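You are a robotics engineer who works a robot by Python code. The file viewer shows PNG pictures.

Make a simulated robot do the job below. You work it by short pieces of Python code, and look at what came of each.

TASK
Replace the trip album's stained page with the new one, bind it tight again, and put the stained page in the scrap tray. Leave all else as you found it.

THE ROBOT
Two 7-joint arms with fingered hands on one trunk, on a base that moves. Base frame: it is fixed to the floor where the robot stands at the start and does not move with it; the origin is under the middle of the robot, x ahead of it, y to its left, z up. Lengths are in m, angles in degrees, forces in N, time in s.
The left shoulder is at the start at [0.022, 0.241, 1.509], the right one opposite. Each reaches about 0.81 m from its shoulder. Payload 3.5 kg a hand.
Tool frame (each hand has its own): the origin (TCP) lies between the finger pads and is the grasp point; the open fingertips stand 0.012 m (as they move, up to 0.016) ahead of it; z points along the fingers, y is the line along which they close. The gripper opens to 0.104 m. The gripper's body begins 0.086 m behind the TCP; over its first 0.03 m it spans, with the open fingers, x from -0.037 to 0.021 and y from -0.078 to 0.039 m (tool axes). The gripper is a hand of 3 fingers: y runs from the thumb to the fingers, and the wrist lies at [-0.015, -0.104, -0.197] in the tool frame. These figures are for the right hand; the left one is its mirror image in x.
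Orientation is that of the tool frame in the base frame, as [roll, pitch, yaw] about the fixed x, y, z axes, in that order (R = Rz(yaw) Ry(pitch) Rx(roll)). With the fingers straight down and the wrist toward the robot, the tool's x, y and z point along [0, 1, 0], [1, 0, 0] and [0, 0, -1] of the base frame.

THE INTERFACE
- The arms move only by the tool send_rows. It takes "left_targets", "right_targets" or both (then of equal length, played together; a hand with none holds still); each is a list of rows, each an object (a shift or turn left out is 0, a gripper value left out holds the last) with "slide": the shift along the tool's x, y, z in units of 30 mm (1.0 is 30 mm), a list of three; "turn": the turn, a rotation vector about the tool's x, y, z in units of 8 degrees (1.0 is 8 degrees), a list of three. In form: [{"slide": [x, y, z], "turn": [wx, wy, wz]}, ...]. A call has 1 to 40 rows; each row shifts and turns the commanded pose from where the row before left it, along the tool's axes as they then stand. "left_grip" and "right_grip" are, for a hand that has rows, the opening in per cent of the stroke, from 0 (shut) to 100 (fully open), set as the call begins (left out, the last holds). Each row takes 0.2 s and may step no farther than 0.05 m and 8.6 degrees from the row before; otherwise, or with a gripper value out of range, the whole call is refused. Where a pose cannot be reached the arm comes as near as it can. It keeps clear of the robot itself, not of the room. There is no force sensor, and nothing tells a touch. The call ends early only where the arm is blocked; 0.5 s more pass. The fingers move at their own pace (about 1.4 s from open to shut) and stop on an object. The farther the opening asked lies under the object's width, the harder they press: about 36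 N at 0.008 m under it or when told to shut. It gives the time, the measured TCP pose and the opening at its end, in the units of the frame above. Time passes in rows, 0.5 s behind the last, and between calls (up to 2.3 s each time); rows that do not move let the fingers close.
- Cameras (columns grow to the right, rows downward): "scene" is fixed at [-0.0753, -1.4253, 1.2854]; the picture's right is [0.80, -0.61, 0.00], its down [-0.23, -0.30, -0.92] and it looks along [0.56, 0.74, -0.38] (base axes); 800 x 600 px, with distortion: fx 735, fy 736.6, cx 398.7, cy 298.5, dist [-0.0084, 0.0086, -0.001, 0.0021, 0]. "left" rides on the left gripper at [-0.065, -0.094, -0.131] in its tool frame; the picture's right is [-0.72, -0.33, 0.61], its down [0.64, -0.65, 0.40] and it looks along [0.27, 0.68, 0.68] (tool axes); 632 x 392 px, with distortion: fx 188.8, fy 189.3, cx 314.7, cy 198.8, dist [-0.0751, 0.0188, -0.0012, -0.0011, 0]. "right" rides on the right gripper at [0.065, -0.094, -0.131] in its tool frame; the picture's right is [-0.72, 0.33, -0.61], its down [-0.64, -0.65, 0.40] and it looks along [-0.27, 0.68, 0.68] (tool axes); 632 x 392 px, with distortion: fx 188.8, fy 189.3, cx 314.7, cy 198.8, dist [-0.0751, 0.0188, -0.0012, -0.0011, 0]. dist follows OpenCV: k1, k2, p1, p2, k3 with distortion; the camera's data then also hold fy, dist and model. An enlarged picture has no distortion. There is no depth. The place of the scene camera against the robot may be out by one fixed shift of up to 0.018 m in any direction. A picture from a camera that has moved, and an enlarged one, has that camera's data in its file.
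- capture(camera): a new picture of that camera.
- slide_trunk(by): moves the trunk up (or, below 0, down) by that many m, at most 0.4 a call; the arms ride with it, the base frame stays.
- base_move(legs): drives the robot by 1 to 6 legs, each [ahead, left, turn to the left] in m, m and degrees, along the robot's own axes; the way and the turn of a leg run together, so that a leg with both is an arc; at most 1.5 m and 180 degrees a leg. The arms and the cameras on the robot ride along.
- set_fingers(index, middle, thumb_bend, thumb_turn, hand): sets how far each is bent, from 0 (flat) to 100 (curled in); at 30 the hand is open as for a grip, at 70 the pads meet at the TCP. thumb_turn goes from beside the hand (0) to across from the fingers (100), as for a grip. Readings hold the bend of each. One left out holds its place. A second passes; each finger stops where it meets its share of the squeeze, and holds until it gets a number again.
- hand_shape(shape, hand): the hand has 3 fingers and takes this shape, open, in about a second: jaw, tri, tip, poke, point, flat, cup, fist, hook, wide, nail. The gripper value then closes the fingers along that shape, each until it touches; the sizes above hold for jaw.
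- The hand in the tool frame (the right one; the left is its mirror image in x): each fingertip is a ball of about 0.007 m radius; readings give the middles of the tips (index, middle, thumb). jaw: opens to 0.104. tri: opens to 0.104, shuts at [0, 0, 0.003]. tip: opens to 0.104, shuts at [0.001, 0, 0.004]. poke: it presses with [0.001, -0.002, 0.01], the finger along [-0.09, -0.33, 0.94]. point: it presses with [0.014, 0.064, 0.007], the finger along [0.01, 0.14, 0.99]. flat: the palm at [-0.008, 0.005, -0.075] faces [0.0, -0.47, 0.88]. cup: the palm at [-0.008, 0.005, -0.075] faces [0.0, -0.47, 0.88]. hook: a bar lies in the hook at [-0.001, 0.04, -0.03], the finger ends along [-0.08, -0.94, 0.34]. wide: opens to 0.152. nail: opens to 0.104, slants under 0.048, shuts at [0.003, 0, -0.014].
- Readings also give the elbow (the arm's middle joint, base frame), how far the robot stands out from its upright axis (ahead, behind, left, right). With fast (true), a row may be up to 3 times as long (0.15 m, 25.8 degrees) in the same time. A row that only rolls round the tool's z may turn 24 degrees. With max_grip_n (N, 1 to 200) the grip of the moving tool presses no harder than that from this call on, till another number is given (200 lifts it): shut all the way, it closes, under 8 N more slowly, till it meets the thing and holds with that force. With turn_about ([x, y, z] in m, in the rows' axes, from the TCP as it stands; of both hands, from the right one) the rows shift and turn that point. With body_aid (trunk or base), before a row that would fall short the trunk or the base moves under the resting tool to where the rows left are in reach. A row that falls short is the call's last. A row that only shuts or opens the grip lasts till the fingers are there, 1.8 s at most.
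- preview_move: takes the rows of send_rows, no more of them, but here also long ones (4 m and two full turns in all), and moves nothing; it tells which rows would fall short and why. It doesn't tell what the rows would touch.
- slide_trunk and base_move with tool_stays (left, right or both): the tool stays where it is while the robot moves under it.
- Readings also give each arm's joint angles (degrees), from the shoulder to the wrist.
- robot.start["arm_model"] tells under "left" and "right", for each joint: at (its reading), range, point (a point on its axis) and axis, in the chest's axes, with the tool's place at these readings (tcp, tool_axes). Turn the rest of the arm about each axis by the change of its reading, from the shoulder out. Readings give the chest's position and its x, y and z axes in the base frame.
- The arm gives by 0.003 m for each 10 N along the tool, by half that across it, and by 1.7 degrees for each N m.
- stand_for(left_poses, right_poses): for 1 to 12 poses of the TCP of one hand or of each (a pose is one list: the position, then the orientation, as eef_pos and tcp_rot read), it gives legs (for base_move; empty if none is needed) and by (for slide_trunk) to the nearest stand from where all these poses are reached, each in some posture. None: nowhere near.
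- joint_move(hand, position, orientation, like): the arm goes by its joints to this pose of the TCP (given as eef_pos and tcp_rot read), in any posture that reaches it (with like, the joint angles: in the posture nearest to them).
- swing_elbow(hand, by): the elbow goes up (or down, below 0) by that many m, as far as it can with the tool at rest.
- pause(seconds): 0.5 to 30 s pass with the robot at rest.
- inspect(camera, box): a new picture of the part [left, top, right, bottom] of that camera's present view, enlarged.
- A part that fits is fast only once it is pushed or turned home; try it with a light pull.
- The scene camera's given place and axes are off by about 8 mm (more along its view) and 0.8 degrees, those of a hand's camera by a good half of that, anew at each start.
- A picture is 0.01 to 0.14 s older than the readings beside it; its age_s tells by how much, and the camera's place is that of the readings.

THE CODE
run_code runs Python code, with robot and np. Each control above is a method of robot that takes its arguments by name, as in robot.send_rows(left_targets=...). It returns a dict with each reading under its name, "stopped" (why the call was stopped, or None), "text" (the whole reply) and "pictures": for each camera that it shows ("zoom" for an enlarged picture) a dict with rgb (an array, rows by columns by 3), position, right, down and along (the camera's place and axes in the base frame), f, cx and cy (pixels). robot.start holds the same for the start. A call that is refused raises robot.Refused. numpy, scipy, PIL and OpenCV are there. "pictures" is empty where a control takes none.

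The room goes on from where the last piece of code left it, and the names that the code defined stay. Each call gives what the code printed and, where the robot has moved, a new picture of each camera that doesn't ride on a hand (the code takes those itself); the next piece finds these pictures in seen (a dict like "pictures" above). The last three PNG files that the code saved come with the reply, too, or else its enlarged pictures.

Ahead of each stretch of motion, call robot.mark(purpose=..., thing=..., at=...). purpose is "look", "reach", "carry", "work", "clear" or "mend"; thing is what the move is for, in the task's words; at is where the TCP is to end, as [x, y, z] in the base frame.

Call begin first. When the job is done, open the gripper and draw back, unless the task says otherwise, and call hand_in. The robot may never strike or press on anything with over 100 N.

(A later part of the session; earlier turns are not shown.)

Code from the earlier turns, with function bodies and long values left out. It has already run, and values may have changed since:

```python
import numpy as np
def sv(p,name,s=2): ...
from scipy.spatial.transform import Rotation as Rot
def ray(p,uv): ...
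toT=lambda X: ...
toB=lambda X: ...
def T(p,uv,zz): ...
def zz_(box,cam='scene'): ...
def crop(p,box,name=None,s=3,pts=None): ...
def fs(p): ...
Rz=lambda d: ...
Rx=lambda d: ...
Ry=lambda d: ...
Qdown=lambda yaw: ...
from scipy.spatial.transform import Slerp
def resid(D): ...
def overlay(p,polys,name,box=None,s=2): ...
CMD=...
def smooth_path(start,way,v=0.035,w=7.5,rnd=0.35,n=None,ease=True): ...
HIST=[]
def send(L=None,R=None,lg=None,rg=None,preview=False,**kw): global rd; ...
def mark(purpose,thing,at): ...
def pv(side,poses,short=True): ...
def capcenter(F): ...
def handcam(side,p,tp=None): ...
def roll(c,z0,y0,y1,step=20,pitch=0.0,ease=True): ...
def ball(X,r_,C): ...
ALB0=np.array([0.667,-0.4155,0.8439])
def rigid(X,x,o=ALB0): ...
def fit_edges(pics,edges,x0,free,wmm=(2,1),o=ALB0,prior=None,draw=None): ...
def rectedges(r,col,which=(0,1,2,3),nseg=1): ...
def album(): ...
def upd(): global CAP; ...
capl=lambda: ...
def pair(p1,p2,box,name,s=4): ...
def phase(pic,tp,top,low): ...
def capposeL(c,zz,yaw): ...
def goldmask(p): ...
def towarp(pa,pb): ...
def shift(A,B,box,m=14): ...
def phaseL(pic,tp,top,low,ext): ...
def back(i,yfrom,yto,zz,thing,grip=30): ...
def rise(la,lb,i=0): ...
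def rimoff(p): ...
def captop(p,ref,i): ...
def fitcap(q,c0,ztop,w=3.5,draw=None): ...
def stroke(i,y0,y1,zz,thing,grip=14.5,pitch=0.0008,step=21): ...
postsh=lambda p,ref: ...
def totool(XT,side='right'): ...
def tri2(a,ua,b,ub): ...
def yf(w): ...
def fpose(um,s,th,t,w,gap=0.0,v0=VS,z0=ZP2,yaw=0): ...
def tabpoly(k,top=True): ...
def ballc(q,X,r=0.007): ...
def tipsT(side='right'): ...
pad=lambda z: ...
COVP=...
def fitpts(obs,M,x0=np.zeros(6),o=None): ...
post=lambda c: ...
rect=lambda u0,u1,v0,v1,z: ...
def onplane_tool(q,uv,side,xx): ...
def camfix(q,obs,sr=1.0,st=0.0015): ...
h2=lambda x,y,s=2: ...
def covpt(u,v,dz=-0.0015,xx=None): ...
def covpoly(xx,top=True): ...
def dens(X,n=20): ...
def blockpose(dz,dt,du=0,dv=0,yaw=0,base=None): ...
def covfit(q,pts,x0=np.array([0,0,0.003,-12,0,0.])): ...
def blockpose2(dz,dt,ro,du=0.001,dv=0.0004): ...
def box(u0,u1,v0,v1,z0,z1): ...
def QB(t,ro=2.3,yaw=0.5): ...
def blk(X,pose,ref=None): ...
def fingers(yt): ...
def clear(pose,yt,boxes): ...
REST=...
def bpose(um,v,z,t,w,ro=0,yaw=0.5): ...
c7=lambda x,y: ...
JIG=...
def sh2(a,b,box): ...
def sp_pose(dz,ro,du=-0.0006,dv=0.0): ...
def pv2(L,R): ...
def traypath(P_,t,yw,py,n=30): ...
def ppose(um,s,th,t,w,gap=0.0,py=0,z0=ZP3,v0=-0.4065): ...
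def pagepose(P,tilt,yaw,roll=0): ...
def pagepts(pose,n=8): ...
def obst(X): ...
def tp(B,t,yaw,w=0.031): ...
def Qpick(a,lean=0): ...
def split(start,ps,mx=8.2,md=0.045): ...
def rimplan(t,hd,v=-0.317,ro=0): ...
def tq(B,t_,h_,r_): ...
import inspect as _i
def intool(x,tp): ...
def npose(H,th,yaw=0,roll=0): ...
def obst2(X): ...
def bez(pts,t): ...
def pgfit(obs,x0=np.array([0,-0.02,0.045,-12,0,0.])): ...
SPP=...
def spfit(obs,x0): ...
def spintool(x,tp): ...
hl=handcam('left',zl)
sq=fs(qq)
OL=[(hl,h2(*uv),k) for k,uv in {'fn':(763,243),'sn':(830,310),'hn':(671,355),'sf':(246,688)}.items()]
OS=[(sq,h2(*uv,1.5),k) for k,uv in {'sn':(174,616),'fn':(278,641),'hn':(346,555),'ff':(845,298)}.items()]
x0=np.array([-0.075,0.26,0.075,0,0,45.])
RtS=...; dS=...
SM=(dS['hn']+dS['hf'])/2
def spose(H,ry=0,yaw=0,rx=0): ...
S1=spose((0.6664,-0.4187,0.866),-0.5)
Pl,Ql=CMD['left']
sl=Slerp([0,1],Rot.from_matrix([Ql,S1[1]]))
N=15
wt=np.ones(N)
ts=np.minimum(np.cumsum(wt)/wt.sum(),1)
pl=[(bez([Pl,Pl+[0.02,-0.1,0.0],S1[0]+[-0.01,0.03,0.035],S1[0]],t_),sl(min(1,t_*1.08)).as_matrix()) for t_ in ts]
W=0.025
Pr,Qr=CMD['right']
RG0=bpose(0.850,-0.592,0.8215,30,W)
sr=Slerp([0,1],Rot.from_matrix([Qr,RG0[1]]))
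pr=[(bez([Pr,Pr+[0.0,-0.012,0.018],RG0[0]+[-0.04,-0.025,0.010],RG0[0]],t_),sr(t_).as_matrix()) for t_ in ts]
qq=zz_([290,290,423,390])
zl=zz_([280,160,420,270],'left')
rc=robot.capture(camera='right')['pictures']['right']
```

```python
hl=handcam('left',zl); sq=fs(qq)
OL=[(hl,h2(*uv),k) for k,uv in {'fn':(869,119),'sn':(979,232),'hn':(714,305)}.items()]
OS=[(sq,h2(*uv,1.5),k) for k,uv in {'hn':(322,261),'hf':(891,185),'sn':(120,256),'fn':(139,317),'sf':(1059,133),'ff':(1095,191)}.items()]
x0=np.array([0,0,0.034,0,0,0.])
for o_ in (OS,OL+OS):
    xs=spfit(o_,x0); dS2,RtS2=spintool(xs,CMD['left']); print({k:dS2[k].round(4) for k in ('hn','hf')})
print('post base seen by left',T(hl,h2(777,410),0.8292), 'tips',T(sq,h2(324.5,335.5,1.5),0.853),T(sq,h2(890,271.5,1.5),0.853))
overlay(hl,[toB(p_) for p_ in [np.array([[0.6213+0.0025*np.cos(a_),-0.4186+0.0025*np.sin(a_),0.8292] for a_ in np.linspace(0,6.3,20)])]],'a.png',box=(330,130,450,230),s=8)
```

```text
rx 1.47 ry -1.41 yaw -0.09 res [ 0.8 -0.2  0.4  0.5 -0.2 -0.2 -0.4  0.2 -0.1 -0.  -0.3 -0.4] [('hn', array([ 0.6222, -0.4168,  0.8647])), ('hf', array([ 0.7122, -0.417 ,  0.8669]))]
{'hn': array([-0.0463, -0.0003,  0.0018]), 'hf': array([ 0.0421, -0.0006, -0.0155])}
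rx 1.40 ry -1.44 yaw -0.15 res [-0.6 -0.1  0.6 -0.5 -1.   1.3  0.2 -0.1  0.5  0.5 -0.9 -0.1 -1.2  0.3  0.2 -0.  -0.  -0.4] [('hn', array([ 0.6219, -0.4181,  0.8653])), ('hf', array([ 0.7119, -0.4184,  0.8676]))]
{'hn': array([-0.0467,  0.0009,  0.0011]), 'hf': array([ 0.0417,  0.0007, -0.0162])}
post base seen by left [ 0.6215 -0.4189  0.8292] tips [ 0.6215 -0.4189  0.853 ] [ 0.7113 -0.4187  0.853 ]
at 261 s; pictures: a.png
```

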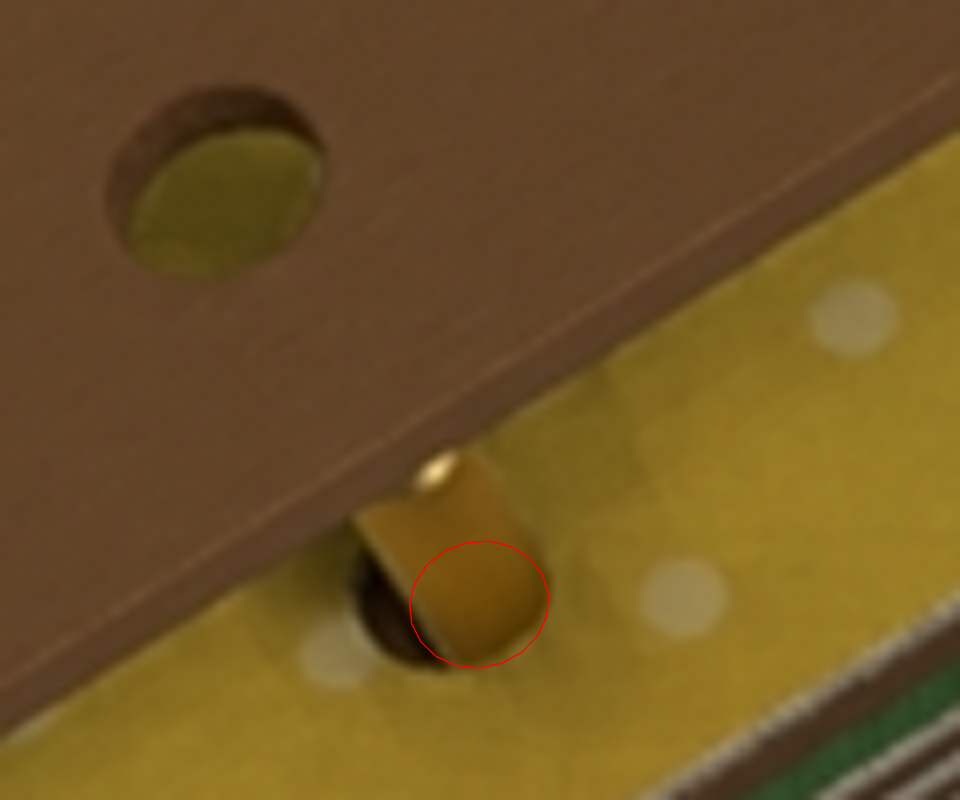

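```python
dS,RtS=dS2,RtS2; SM=(dS['hn']+dS['hf'])/2
S2=spose((0.6664,-0.4188,0.857),-1.0,rx=1.2); S3=spose((0.6664,-0.4188,0.850),-1.0,rx=1.2); S4=spose((0.6664,-0.4188,0.8340),-1.0,rx=0.5)
path=[spose((0.6665,-0.4187,0.862),-1.1,rx=1.3),S2,spose((0.6664,-0.4188,0.8535),-1.0,rx=1.2),S3]+smooth_path(S3,[S4],n=3,ease=False)
mark('carry','spacer',S4[0]); print(S4[0])
send(L=path)
qq=zz_([290,290,423,390]); sv(qq,'a.png',1.5)
zl=zz_([280,160,420,270],'left'); sv(zl,'b.png',2)
```

```text
[ 0.6675 -0.4175  0.8262]
left t 262.9 at [ 0.6658 -0.4186  0.8272] err mm [-1.8 -1.   1. ] deg [-0.   0.1 -0.1] w 0.0164 q [51.5, -11.9, -87.2, 48.2, 86.2, -57.2, -55.3]
at 263 s; pictures: scene, a.png, b.png
```

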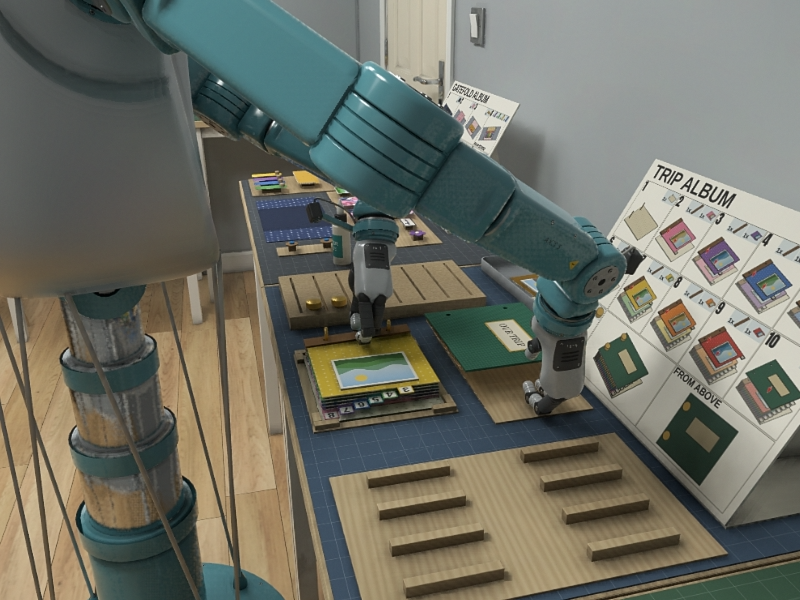

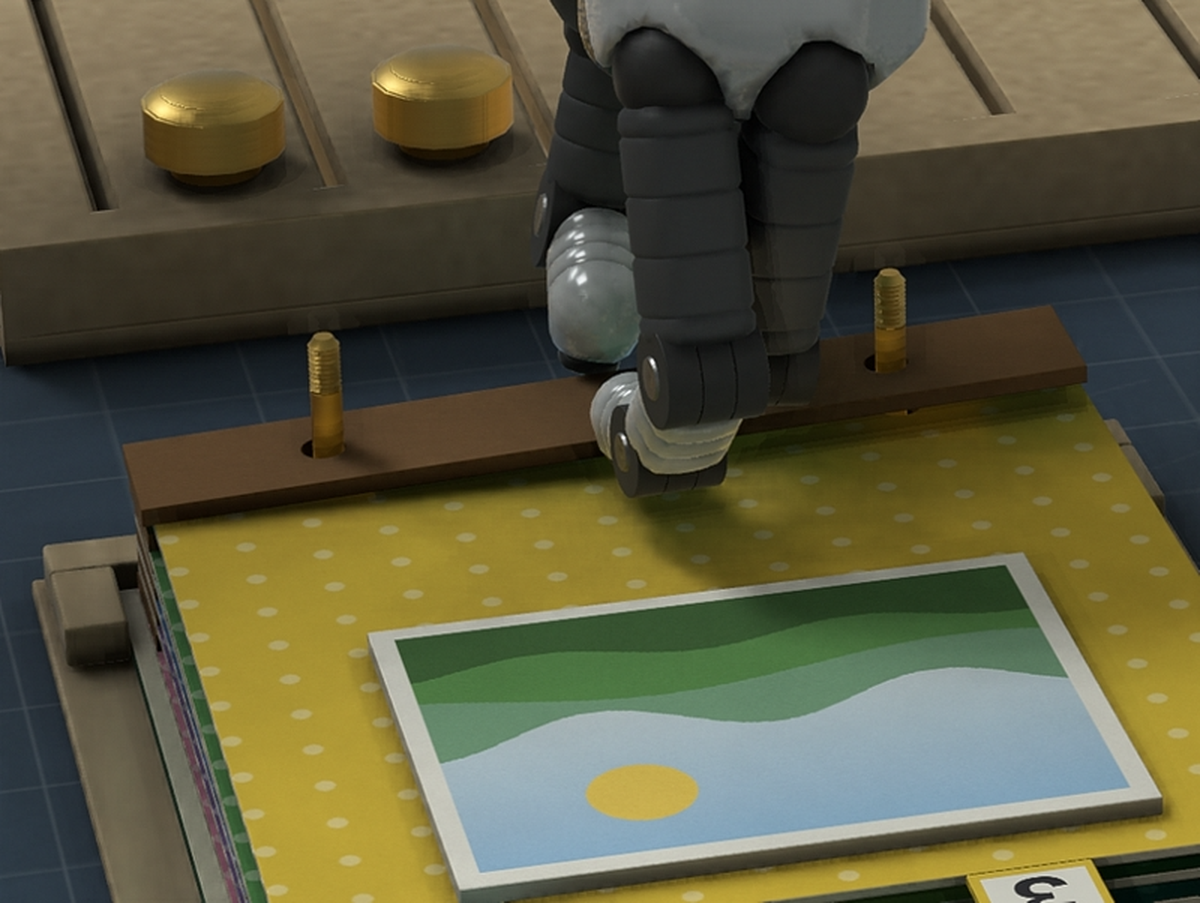

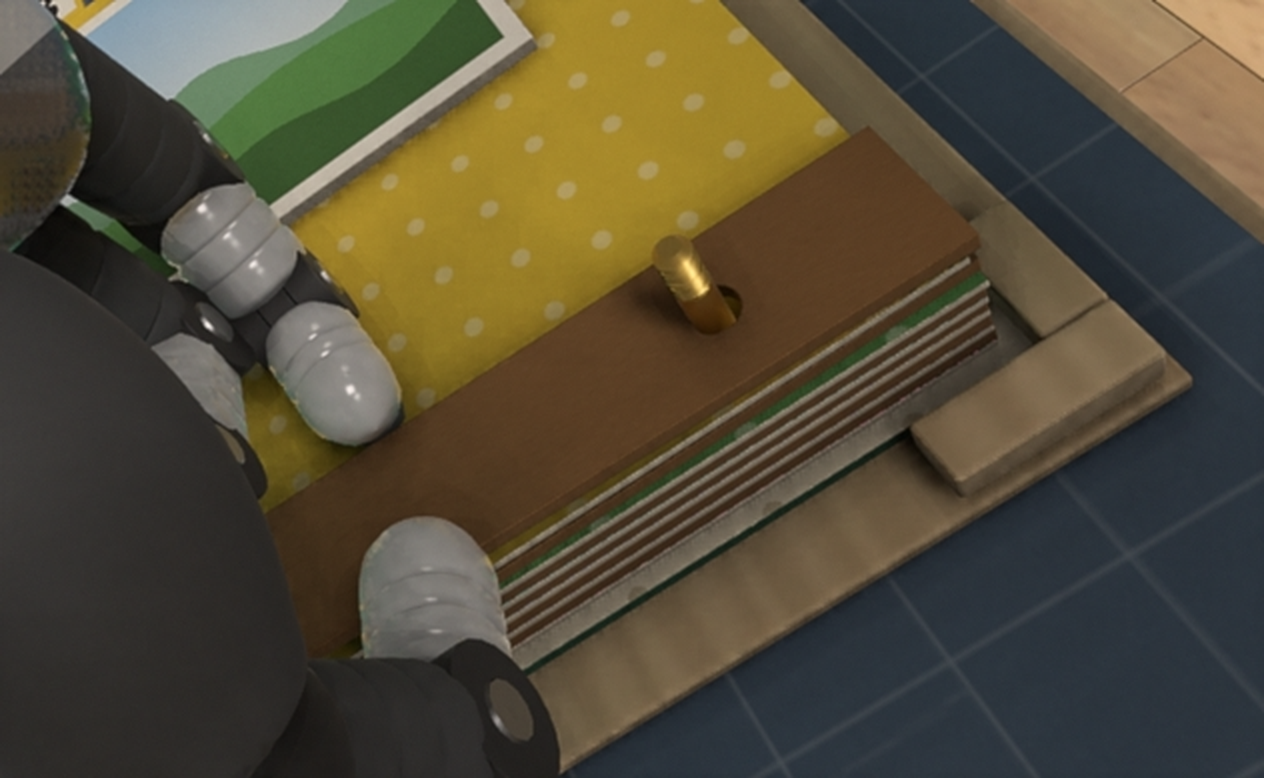

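```python
def desc(pq):
    P,Q=pq; y=Q[:,1]; z=Q[:,2]
    return '%s hd%4.0f tilt%3.0f'%(P.round(4),np.degrees(np.arctan2(y[1],y[0])),np.degrees(np.arccos(-z[2])))
last=None
for i,(c,r) in enumerate(HIST):
    s='%3d t%5.1f L %s w%.4f | R %s w%.4f'%(i,r['clock'],desc(c['left']),r['left_width'],desc(c['right']),r['right_width'])
    print(s)
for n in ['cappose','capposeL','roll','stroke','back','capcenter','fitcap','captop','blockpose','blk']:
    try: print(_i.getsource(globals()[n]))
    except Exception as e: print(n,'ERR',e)
```

```text
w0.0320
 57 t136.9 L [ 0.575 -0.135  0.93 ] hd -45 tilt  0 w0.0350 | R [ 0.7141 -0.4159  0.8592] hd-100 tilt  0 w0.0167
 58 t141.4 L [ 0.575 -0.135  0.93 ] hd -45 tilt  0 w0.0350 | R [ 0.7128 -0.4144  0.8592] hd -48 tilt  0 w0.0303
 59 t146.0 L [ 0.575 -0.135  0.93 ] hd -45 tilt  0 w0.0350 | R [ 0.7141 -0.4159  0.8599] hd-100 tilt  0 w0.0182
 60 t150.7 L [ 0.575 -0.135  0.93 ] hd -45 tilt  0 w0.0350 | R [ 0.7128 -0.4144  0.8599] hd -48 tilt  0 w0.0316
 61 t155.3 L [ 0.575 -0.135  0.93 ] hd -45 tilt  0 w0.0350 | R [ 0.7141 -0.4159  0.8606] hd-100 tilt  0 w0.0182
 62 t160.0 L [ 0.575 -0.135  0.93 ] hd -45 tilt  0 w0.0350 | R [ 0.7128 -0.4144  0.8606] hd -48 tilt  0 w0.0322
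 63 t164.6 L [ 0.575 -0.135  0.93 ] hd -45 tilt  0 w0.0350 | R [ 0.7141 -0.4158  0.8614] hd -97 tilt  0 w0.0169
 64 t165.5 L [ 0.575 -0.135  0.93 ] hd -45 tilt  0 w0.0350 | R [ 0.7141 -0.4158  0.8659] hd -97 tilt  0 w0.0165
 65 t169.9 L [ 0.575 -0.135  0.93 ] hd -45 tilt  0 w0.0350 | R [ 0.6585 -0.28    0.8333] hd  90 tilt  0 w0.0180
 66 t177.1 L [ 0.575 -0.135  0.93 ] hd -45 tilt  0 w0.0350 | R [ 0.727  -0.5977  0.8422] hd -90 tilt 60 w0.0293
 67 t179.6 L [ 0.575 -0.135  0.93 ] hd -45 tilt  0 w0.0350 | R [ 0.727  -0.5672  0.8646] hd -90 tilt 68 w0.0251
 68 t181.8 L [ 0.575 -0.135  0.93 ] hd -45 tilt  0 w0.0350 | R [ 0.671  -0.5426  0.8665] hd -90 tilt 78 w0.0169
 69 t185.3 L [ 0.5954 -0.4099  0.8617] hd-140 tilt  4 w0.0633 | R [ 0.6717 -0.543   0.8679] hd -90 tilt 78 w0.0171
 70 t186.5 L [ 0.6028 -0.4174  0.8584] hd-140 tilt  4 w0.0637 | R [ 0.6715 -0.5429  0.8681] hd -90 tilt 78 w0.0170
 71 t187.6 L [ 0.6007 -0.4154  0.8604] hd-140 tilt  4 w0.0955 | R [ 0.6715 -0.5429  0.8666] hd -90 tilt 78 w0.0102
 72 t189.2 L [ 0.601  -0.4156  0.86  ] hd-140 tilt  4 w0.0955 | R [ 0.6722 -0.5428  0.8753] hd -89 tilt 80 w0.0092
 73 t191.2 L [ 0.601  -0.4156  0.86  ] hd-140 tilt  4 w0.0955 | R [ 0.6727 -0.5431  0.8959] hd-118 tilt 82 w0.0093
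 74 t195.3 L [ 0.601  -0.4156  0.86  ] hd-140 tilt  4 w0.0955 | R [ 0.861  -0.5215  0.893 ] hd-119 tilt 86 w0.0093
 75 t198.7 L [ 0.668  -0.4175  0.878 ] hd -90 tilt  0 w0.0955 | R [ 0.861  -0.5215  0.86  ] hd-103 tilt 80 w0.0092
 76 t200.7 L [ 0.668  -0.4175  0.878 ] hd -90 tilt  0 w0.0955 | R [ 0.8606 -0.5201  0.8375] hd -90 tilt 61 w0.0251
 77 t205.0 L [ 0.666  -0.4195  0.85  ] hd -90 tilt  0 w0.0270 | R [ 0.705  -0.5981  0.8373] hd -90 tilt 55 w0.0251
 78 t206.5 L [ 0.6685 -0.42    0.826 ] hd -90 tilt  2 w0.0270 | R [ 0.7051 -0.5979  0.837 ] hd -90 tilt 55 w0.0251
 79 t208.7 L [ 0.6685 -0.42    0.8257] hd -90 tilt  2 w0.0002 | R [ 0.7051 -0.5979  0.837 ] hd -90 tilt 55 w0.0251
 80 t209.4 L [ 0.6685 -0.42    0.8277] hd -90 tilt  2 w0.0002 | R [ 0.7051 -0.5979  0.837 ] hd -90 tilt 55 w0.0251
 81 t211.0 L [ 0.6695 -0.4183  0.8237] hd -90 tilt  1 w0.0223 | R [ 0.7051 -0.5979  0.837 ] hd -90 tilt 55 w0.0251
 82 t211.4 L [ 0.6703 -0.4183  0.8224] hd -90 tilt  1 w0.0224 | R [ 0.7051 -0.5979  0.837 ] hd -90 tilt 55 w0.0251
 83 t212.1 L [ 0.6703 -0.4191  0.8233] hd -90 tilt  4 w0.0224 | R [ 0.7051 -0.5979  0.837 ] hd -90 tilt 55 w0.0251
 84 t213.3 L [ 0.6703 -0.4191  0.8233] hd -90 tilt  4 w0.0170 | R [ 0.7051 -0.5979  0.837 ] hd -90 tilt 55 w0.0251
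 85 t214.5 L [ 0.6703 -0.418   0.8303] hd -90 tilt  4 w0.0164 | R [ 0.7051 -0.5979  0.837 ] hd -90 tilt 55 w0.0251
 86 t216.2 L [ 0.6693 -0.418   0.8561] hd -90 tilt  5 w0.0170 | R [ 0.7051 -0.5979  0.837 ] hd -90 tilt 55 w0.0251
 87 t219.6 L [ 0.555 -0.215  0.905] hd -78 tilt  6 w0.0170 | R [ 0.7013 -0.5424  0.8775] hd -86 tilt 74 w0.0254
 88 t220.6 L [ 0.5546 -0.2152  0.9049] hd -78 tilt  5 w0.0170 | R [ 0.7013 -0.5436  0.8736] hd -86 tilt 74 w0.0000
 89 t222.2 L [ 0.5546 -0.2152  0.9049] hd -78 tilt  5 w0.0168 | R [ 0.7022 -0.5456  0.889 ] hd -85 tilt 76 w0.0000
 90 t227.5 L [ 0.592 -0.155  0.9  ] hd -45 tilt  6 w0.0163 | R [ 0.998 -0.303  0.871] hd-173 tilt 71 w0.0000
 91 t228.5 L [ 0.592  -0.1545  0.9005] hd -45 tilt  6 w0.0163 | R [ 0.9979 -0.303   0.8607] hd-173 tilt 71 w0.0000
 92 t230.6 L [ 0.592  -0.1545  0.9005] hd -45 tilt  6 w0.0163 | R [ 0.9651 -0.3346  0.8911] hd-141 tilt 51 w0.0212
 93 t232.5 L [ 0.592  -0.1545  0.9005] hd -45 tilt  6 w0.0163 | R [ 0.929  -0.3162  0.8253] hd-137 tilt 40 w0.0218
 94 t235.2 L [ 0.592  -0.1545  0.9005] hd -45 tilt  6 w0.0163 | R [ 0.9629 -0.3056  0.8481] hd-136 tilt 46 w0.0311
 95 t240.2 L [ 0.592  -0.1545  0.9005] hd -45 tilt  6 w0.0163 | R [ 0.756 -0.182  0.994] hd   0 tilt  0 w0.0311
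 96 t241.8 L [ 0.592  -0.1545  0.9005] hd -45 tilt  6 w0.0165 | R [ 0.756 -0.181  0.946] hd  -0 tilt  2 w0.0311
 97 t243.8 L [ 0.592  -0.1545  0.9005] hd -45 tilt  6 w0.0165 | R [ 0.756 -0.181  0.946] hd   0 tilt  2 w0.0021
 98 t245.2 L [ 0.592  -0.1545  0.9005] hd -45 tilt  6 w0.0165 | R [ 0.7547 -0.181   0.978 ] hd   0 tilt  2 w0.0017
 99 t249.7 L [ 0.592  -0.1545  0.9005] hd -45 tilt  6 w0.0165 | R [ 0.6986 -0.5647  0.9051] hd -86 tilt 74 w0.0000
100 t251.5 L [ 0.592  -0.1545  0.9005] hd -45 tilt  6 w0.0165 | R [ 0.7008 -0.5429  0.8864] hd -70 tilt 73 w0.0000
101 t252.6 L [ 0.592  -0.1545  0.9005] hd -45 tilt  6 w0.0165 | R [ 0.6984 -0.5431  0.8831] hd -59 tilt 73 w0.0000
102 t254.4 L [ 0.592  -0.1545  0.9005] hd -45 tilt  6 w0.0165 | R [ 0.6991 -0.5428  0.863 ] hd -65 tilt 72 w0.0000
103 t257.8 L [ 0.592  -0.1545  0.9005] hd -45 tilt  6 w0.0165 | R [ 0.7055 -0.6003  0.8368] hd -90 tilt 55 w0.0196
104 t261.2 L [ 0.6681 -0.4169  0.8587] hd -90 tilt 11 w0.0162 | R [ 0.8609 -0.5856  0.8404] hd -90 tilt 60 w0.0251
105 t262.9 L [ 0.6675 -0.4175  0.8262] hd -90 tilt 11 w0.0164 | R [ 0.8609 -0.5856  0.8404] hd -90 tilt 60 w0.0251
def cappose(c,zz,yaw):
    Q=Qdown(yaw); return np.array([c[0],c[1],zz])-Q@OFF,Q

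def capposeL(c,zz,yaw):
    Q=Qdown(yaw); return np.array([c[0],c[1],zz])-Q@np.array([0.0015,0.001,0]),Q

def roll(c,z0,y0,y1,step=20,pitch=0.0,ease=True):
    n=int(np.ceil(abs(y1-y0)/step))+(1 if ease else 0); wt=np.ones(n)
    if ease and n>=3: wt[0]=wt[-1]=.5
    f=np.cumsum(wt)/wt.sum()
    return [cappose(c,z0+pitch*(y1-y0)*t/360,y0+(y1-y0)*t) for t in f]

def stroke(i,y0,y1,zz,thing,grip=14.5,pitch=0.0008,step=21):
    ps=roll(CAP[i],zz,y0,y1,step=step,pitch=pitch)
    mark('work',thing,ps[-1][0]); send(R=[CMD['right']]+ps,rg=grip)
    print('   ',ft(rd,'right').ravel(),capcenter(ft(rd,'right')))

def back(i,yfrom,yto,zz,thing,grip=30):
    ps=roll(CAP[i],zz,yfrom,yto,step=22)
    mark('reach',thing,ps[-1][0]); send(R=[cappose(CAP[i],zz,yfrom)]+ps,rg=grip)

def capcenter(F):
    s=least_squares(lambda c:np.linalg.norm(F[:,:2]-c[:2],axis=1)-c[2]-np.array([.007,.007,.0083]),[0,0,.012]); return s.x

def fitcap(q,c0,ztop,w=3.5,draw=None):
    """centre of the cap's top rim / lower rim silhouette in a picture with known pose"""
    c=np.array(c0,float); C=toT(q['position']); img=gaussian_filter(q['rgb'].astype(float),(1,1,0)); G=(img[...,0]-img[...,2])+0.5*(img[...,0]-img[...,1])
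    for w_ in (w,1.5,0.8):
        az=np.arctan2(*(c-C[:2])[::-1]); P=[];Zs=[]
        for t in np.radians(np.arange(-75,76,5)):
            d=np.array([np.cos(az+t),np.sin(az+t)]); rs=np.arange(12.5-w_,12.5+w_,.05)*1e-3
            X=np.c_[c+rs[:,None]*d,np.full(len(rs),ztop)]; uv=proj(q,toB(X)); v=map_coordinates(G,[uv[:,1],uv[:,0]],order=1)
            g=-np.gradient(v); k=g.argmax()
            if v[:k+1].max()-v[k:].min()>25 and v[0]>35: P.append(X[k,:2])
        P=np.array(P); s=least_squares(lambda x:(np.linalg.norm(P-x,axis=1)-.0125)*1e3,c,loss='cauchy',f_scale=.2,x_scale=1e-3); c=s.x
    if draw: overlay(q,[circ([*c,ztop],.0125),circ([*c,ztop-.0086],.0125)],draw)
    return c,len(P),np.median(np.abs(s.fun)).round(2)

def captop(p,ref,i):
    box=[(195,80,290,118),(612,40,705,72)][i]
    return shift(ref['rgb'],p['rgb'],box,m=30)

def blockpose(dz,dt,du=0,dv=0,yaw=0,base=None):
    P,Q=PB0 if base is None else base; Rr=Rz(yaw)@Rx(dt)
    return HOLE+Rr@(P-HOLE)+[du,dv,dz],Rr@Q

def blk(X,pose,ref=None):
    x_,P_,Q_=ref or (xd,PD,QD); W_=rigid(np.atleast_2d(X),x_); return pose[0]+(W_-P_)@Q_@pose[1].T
at 263 s; pictures: none, as the robot has not moved
```

```python
Pl,Ql=CMD['left']; W1=(np.array([0.605,-0.25,0.905]),Qdown(-55))
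a0=(Pl+[0.0012,0,-0.0005],Ql)
sl=Slerp([0,1],Rot.from_matrix([Ql,W1[1]]))
N=11; wt=np.ones(N); wt[0]=wt[-1]=.4; wt[1]=wt[-2]=.8; ts=np.minimum(np.cumsum(wt)/wt.sum(),1)
up=a0[0]+[0,0,0.012]
pl=[a0,a0,(a0[0]+[0,0,0.004],Ql),(up,Ql)]+[(bez([up,up+[0,0,0.075],W1[0]+[0.02,-0.07,0.0],W1[0]],t_),sl(t_).as_matrix()) for t_ in ts]
for p_ in pl: print(p_[0].round(3))
print(pv('left',pl))
mark('clear','spacer',W1[0]); send(L=pl,lg=27)
qq=zz_([290,290,423,390]); sv(qq,'a.png',1.5)
lc=robot.capture(camera='left')['pictures']['left']; sv(lc,'b.png',2)
```

```text
[ 0.669 -0.418  0.826]
[ 0.669 -0.418  0.826]
[ 0.669 -0.418  0.83 ]
[ 0.669 -0.418  0.838]
[ 0.669 -0.417  0.847]
[ 0.667 -0.413  0.863]
[ 0.662 -0.403  0.878]
[ 0.656 -0.389  0.889]
[ 0.649 -0.37   0.897]
[ 0.64  -0.349  0.902]
[ 0.631 -0.326  0.904]
[ 0.622 -0.302  0.905]
[ 0.614 -0.278  0.905]
[ 0.608 -0.259  0.905]
[ 0.605 -0.25   0.905]
every row is in reach
left t 266.4 at [ 0.6036 -0.2506  0.9048] err mm [-1.4 -0.6 -0.2] deg [-0.2 -0.1 -0.1] w 0.0274 q [50.4, 38.4, -87.9, 118.8, 42.4, -48.0, 10.7]
at 266 s; pictures: scene, a.png, b.png
```

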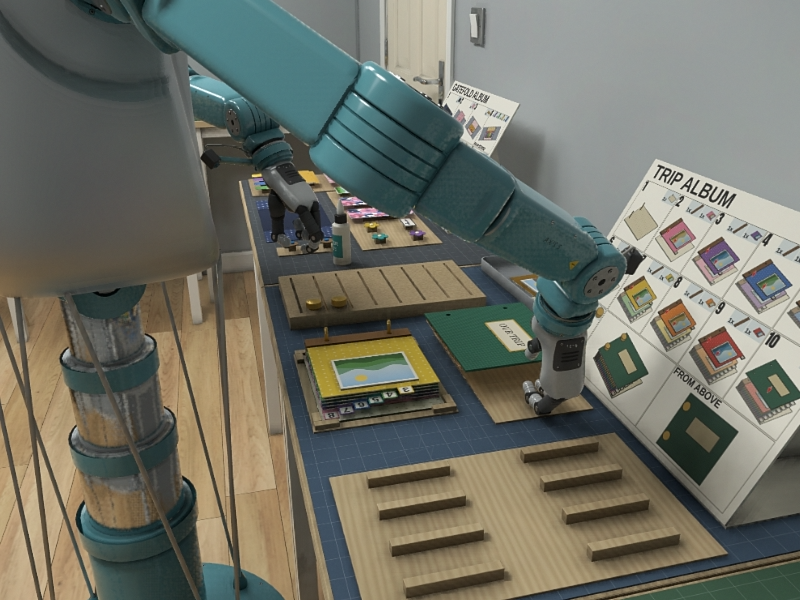

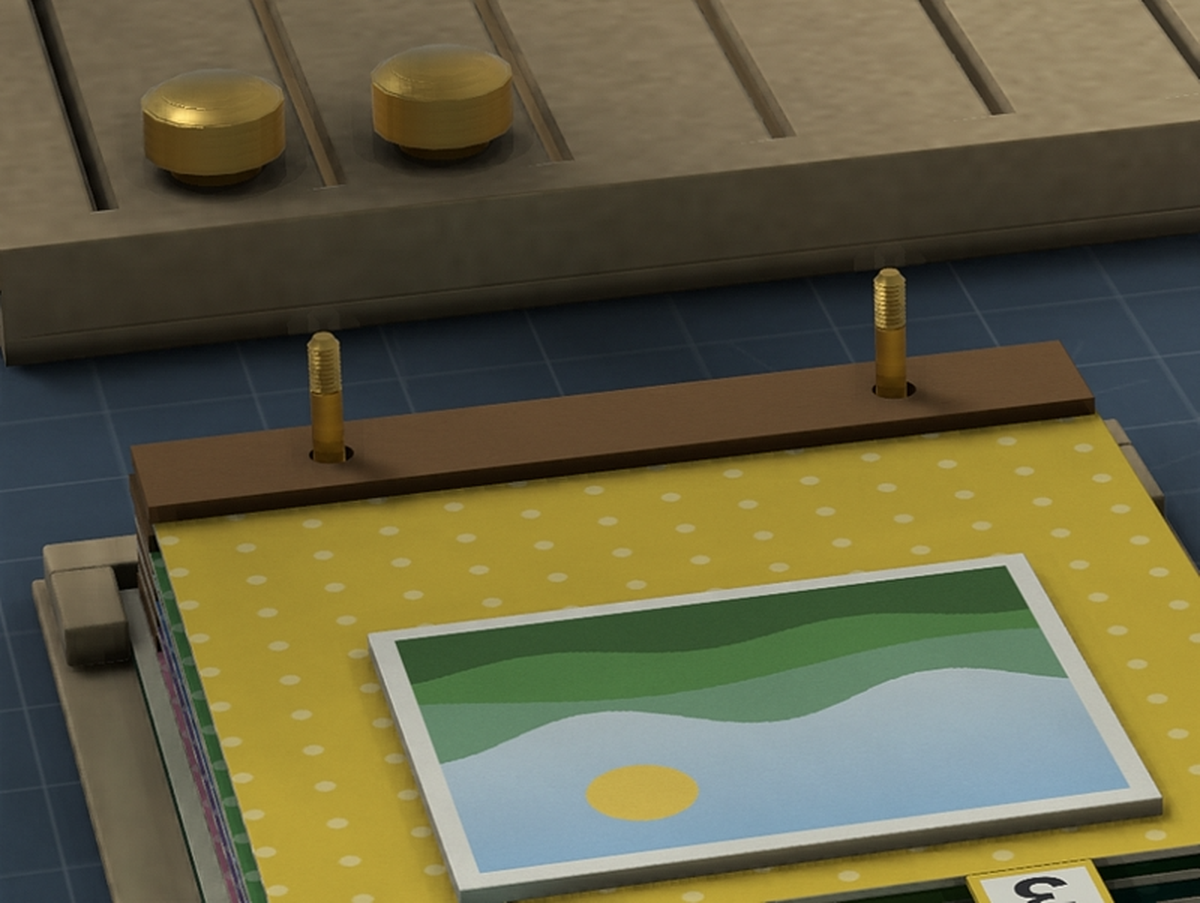

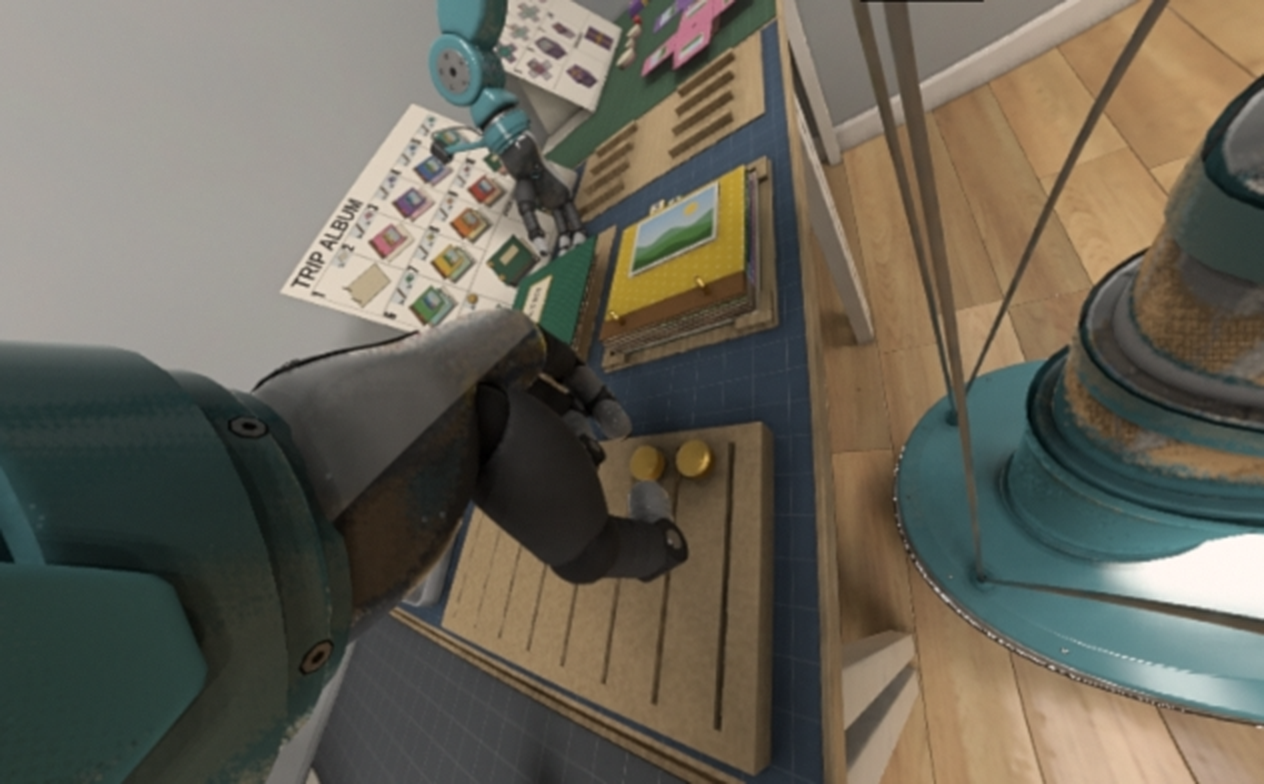

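```python
qb=zz_([415,290,548,390]); sv(qb,'a.png',1.5)
zb=zz_([140,180,370,370],'right'); sv(zb,'b.png',2)
zl=zz_([240,100,346,190],'left'); sv(zl,'c.png',2)
print(COVP)
```

```text
{'sn': (0.589, -0.403, 0.8439), 'sf': (0.745, -0.403, 0.8439), 'fn': (0.589, -0.585, 0.8439), 'ff': (0.745, -0.585, 0.8439), 'l1': (0.6621, -0.5533, 0.8442), 'l2': (0.7073, -0.5533, 0.8442), 'l3': (0.7072, -0.4579, 0.8442), 'l4': (0.662, -0.4579, 0.8442), 'hn': (0.622, -0.417, 0.8439), 'hf': (0.712, -0.417, 0.8439)}
at 266 s; pictures: a.png, b.png, c.png
```

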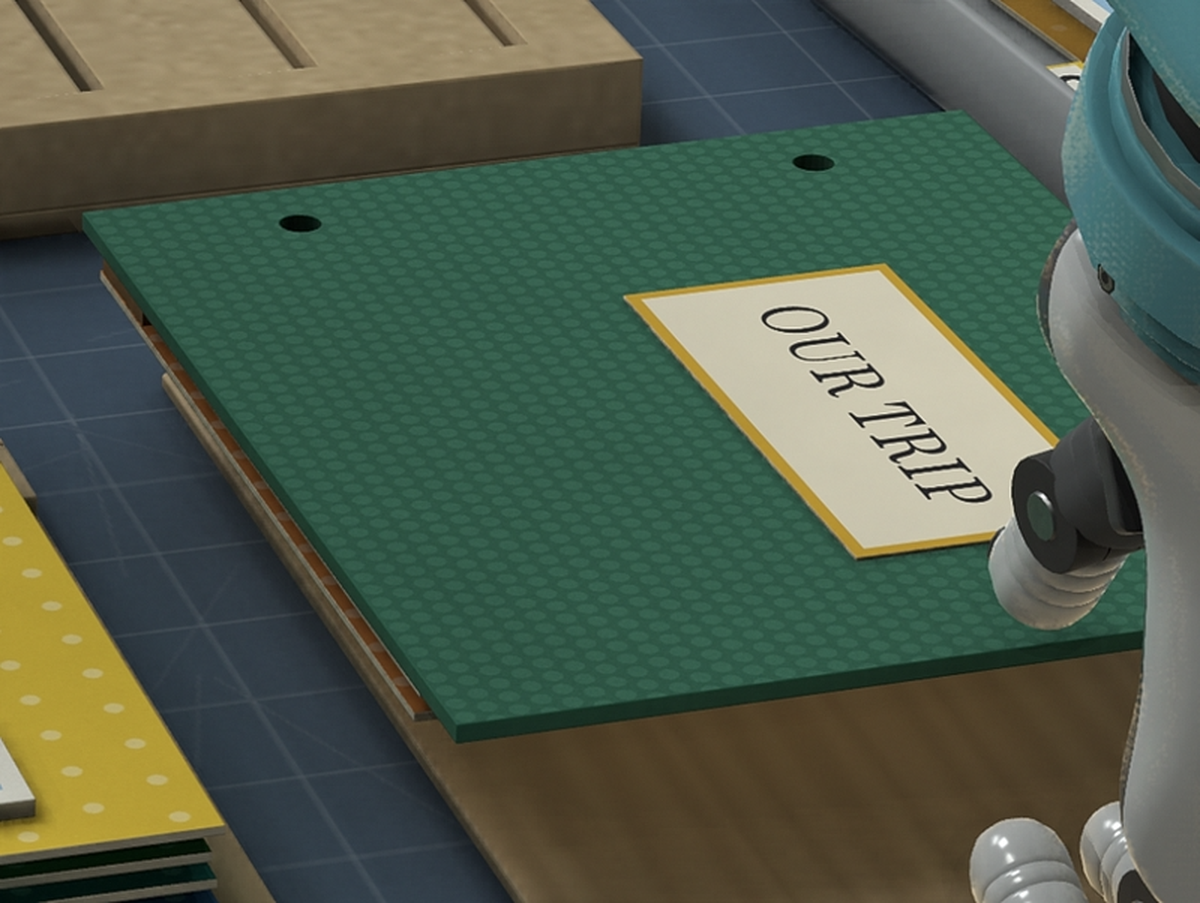

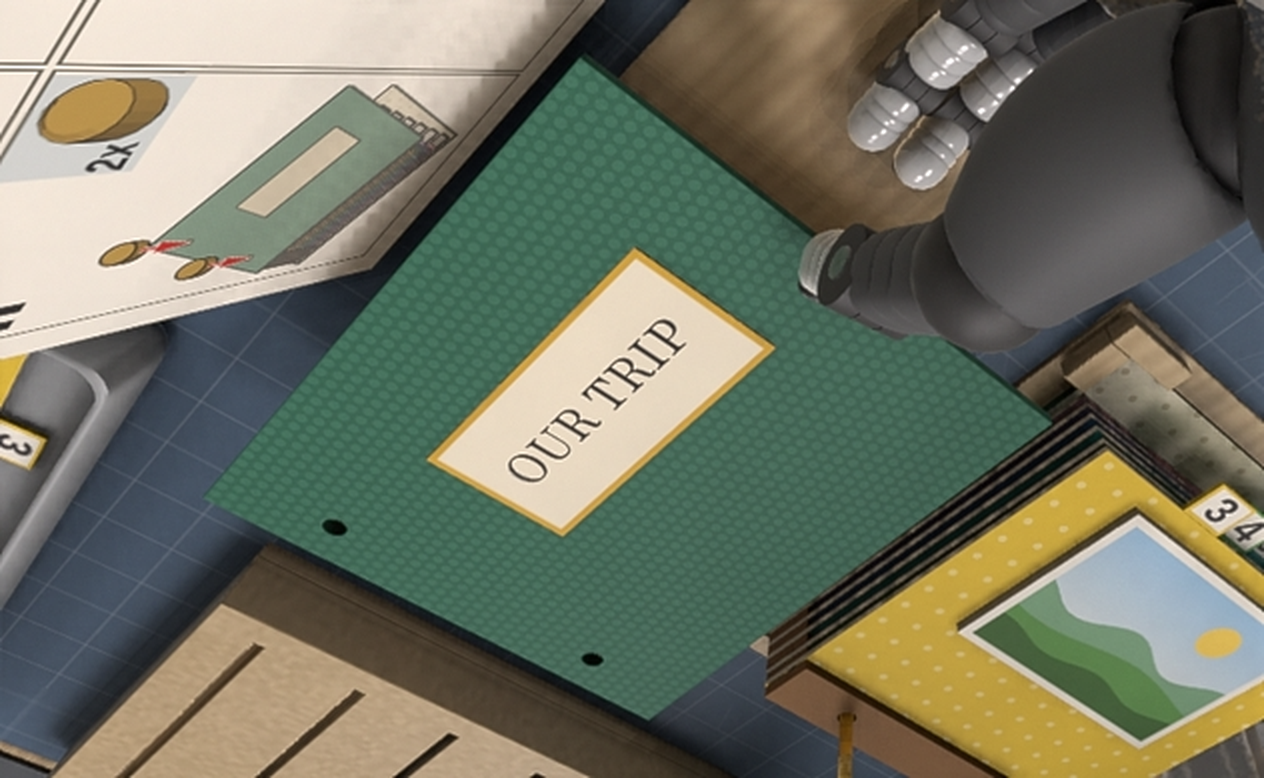

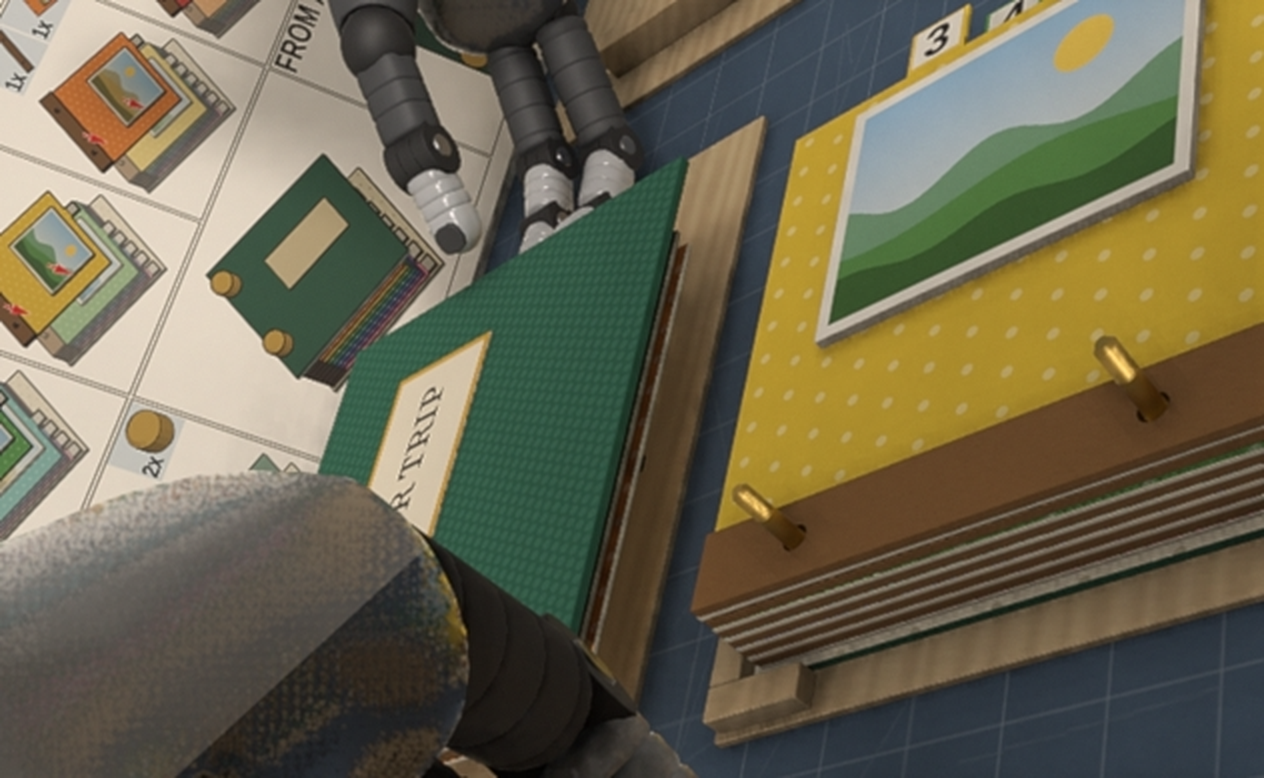

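```python
sq=fs(qb); hz=handcam('right',zb)
oS={'sn':(82,213),'fn':(457,727),'sf':(962,110),'hn':(300,223),'hf':(813,162),'l4':(623,297),'l3':(885,263),'l1':(858,558)}
oh={'ff':(580,56),'sf':(205,497),'sn':(648,720),'fn':(1050,425),'hf':(334,527),'hn':(592,660),'l2':(634,247),'l1':(775,348),'l4':(563,537),'l3':(427,460)}
def cvfit(obs,x0=np.array([0.183,0.018,-0.004,0,0,0.])):
    x,r=fitpts(obs,COVP,x0)
    e=Rot.from_rotvec(np.radians(x[3:])).as_euler('xyz',degrees=True)
    print('tilt %.2f roll %.2f yaw %.2f'%(-e[0],e[1],e[2]),'res',r,[ (k,rigid(np.array([COVP[k]]),x)[0].round(4)) for k in ('hn','hf')]); return x
OS=[(sq,h2(*uv,1.5),k) for k,uv in oS.items()]; OH=[(hz,h2(*uv),k) for k,uv in oh.items()]
for o_ in (OH,OS,OS+OH): xb=cvfit(o_)
xb=cvfit(OS)
Rb=Rot.from_rotvec(np.radians(xb[3:])).as_matrix()
inv=lambda X,x:(X-ALB0-x[:3])@Rot.from_rotvec(np.radians(x[3:])).as_matrix()+ALB0
def onplane(q,uv,x,zloc):
    o,d=ray(q,uv); o=inv(toT(o),x); d=toT(d)@Rot.from_rotvec(np.radians(x[3:])).as_matrix(); return o+d*(zloc-o[2])/d[2]
for nm,uv in [('p2 sn',(100,273)),('p2 fn',(415,714))]: print(nm,onplane(sq,h2(*uv,1.5),xb,0.8336).round(4))
print('nominal: sn (0.592,-0.406), fn (0.592,-0.5635)')
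crop(qb,(50,130,130,230),'a.png',s=9); crop(qb,(230,420,330,510),'b.png',s=9)
```

```text
tilt -0.24 roll 0.16 yaw 0.81 res [ 0.6  0.8 -0.4 -0.2  0.2  0.4  0.8 -0.5  1.  -0.2  0.2 -0.1 -0.5  0.1 -0.4 -0.1 -0.7 -0.1 -1.  -0.2] [('hn', array([ 0.8051, -0.3998,  0.842 ])), ('hf', array([ 0.8951, -0.3985,  0.8418]))]
tilt 0.00 roll 0.02 yaw 0.83 res [-0.2 -0.   1.1 -0.4  0.9 -0.4  0.1  0.6  0.6  0.6 -1.5 -1.1 -0.2 -0.  -0.8  0.8] [('hn', array([ 0.8058, -0.401 ,  0.8424])), ('hf', array([ 0.8957, -0.3997,  0.8423]))]
tilt 0.00 roll 0.02 yaw 0.82 res [-0.4 -0.2  0.6 -0.6  0.7 -0.5 -0.2  0.5  0.4  0.5 -1.8 -1.2 -0.5 -0.2 -1.2  0.6 -0.1 -0.8 -1.4 -0.7  0.4 -0.3  2.1 -0.8  0.4 -0.7  0.3 -0.7 -0.7
 -0.7 -0.  -0.6 -0.8 -0.5 -1.6 -0.7] [('hn', array([ 0.8057, -0.4009,  0.8424])), ('hf', array([ 0.8957, -0.3997,  0.8424]))]
tilt 0.00 roll 0.02 yaw 0.83 res [-0.2 -0.   1.1 -0.4  0.9 -0.4  0.1  0.6  0.6  0.6 -1.5 -1.1 -0.2 -0.  -0.8  0.8] [('hn', array([ 0.8058, -0.401 ,  0.8424])), ('hf', array([ 0.8957, -0.3997,  0.8423]))]
p2 sn [ 0.5916 -0.405   0.8336]
p2 fn [ 0.5909 -0.5621  0.8336]
nominal: sn (0.592,-0.406), fn (0.592,-0.5635)
at 266 s; pictures: a.png, b.png
```

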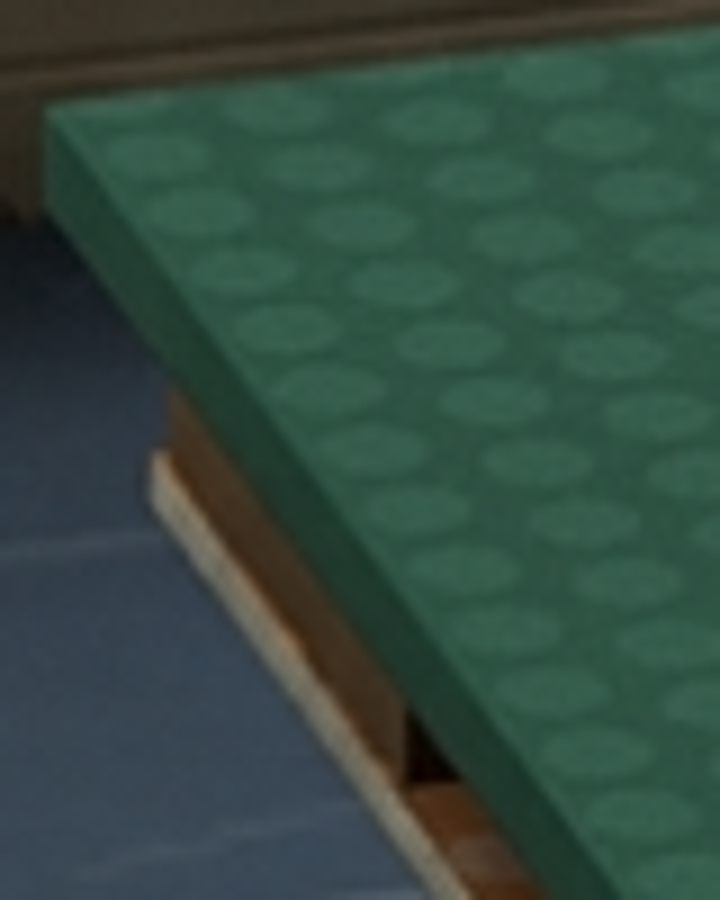

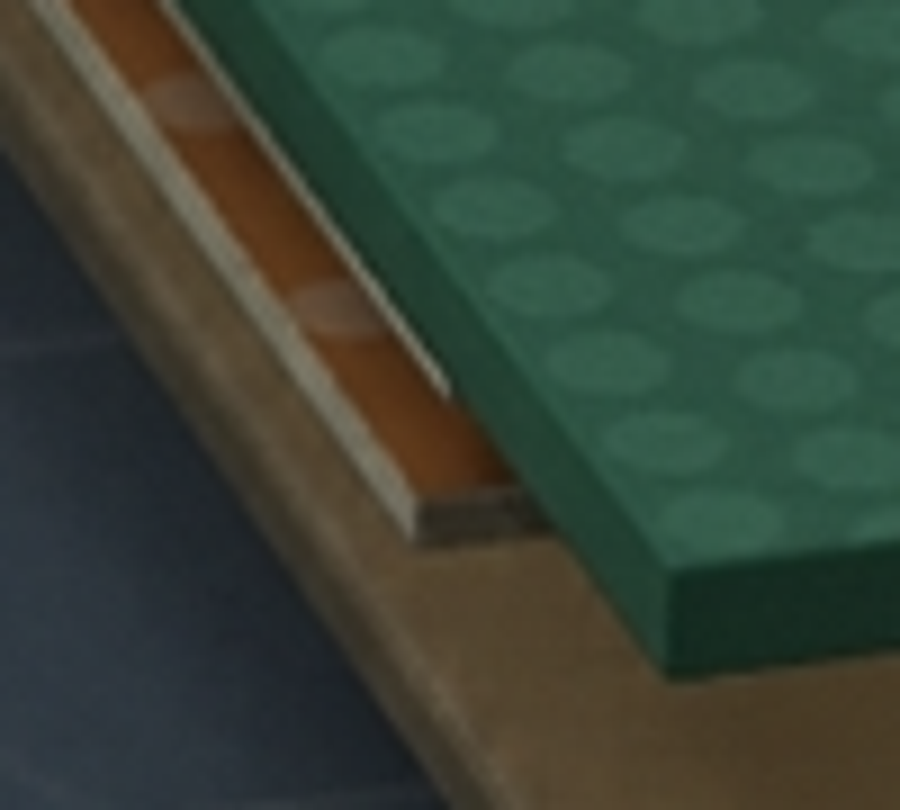

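```python
W=0.025
def rpose(um,s,th,t,w,ro=0,gap=0,v0=-0.394,z0=0.829,yaw=0.8):
    a=np.radians(th); d=np.array([0,-np.cos(a),np.sin(a)]); n=np.array([0,np.sin(a),np.cos(a)])
    B=np.array([um,v0,z0])+s*d-(0.007+gap)*n; return bpose(um,B[1],B[2],t,w,ro,yaw)
ks=[bpose(0.8495,-0.575,0.8192,29.5,W,0,0.8),bpose(0.8495,-0.529,0.819,29,W,0,0.8),rpose(0.8495,0.1335,1.0,27,W),rpose(0.8495,0.132,5,19,W,1),rpose(0.8495,0.130,10.3,10,W,2.3)]
pa=smooth_path(CMD['right'],ks,v=0.011,w=3.0,rnd=0.3)
BLK={'cov':(0.773,0.929,-0.569,-0.387,0.839,0.8424),'p2':(0.775,0.926,-0.5465,-0.389,0.829,0.832)}
for p_ in pa:
    thumb=p_[0]+p_[1]@np.array([0,-0.008-W/2,0.002])
    print(p_[0].round(4),(p_[0]+p_[1]@np.array([-0.011,yf(W),0.004])).round(4),thumb.round(4),{k:float(v) for k,v in clear(p_,yf(W),{**REST,**BLK}).items()})
print(len(pa),pv('right',pa))
```

```text
[ 0.8608 -0.5809  0.8398] [ 0.8499 -0.5873  0.8209] [ 0.8607 -0.569   0.8565] {'board': 4.1, 'table': 7.1}
[ 0.8605 -0.572   0.8386] [ 0.8496 -0.5783  0.8197] [ 0.8604 -0.5601  0.8554] {'board': 2.8, 'table': 5.8}
[ 0.8604 -0.5615  0.8381] [ 0.8495 -0.5677  0.8192] [ 0.8602 -0.5497  0.855 ] {'board': 2.3, 'table': 5.3}
[ 0.8604 -0.5509  0.8381] [ 0.8495 -0.5571  0.8191] [ 0.8602 -0.5391  0.855 ] {'board': 2.2, 'table': 5.2, 'p2': 7.6}
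[ 0.8604 -0.5403  0.8381] [ 0.8495 -0.5465  0.8191] [ 0.8603 -0.5286  0.855 ] {'board': 2.1, 'table': 5.1, 'cov': 11.7, 'p2': 2.7}
[ 0.8604 -0.5298  0.838 ] [ 0.8495 -0.5359  0.819 ] [ 0.8603 -0.5181  0.855 ] {'board': 2.0, 'table': 5.0, 'cov': 9.2, 'p2': 2.7}
[ 0.8604 -0.5225  0.8408] [ 0.8495 -0.5283  0.8217] [ 0.8603 -0.5111  0.8579] {'board': 4.2, 'table': 7.2, 'cov': 3.7, 'p2': 0.1}
[ 0.8605 -0.5225  0.8458] [ 0.8495 -0.5273  0.8264] [ 0.8604 -0.5119  0.8635] {'board': 6.7, 'table': 9.7, 'cov': 1.3, 'p2': -4.7}
[ 0.8606 -0.5229  0.8492] [ 0.8495 -0.5267  0.8297] [ 0.8607 -0.5133  0.8674] {'board': 7.7, 'table': 10.7, 'cov': 0.5, 'p2': -7.1}
[ 0.8608 -0.5233  0.8526] [ 0.8495 -0.5261  0.8331] [ 0.861  -0.5146  0.8713] {'board': 8.9, 'table': 11.9, 'cov': -1.3, 'p2': -7.4}
[ 0.8609 -0.5235  0.8563] [ 0.8495 -0.5253  0.8367] [ 0.8613 -0.5157  0.8753] {'board': 10.3, 'cov': -4.8, 'p2': -7.7}
[ 0.8611 -0.5236  0.86  ] [ 0.8495 -0.5244  0.8404] [ 0.8616 -0.5167  0.8794] {'board': 11.9, 'cov': -7.1, 'p2': -7.7}
[ 0.8612 -0.5236  0.8631] [ 0.8495 -0.5236  0.8436] [ 0.8619 -0.5176  0.8828] {'cov': -7.3, 'p2': -7.9}
[ 0.8613 -0.5236  0.8648] [ 0.8495 -0.5232  0.8454] [ 0.862  -0.5181  0.8846] {'cov': -7.4, 'p2': -7.9}
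14 every row is in reach
at 266 s; pictures: scene
```

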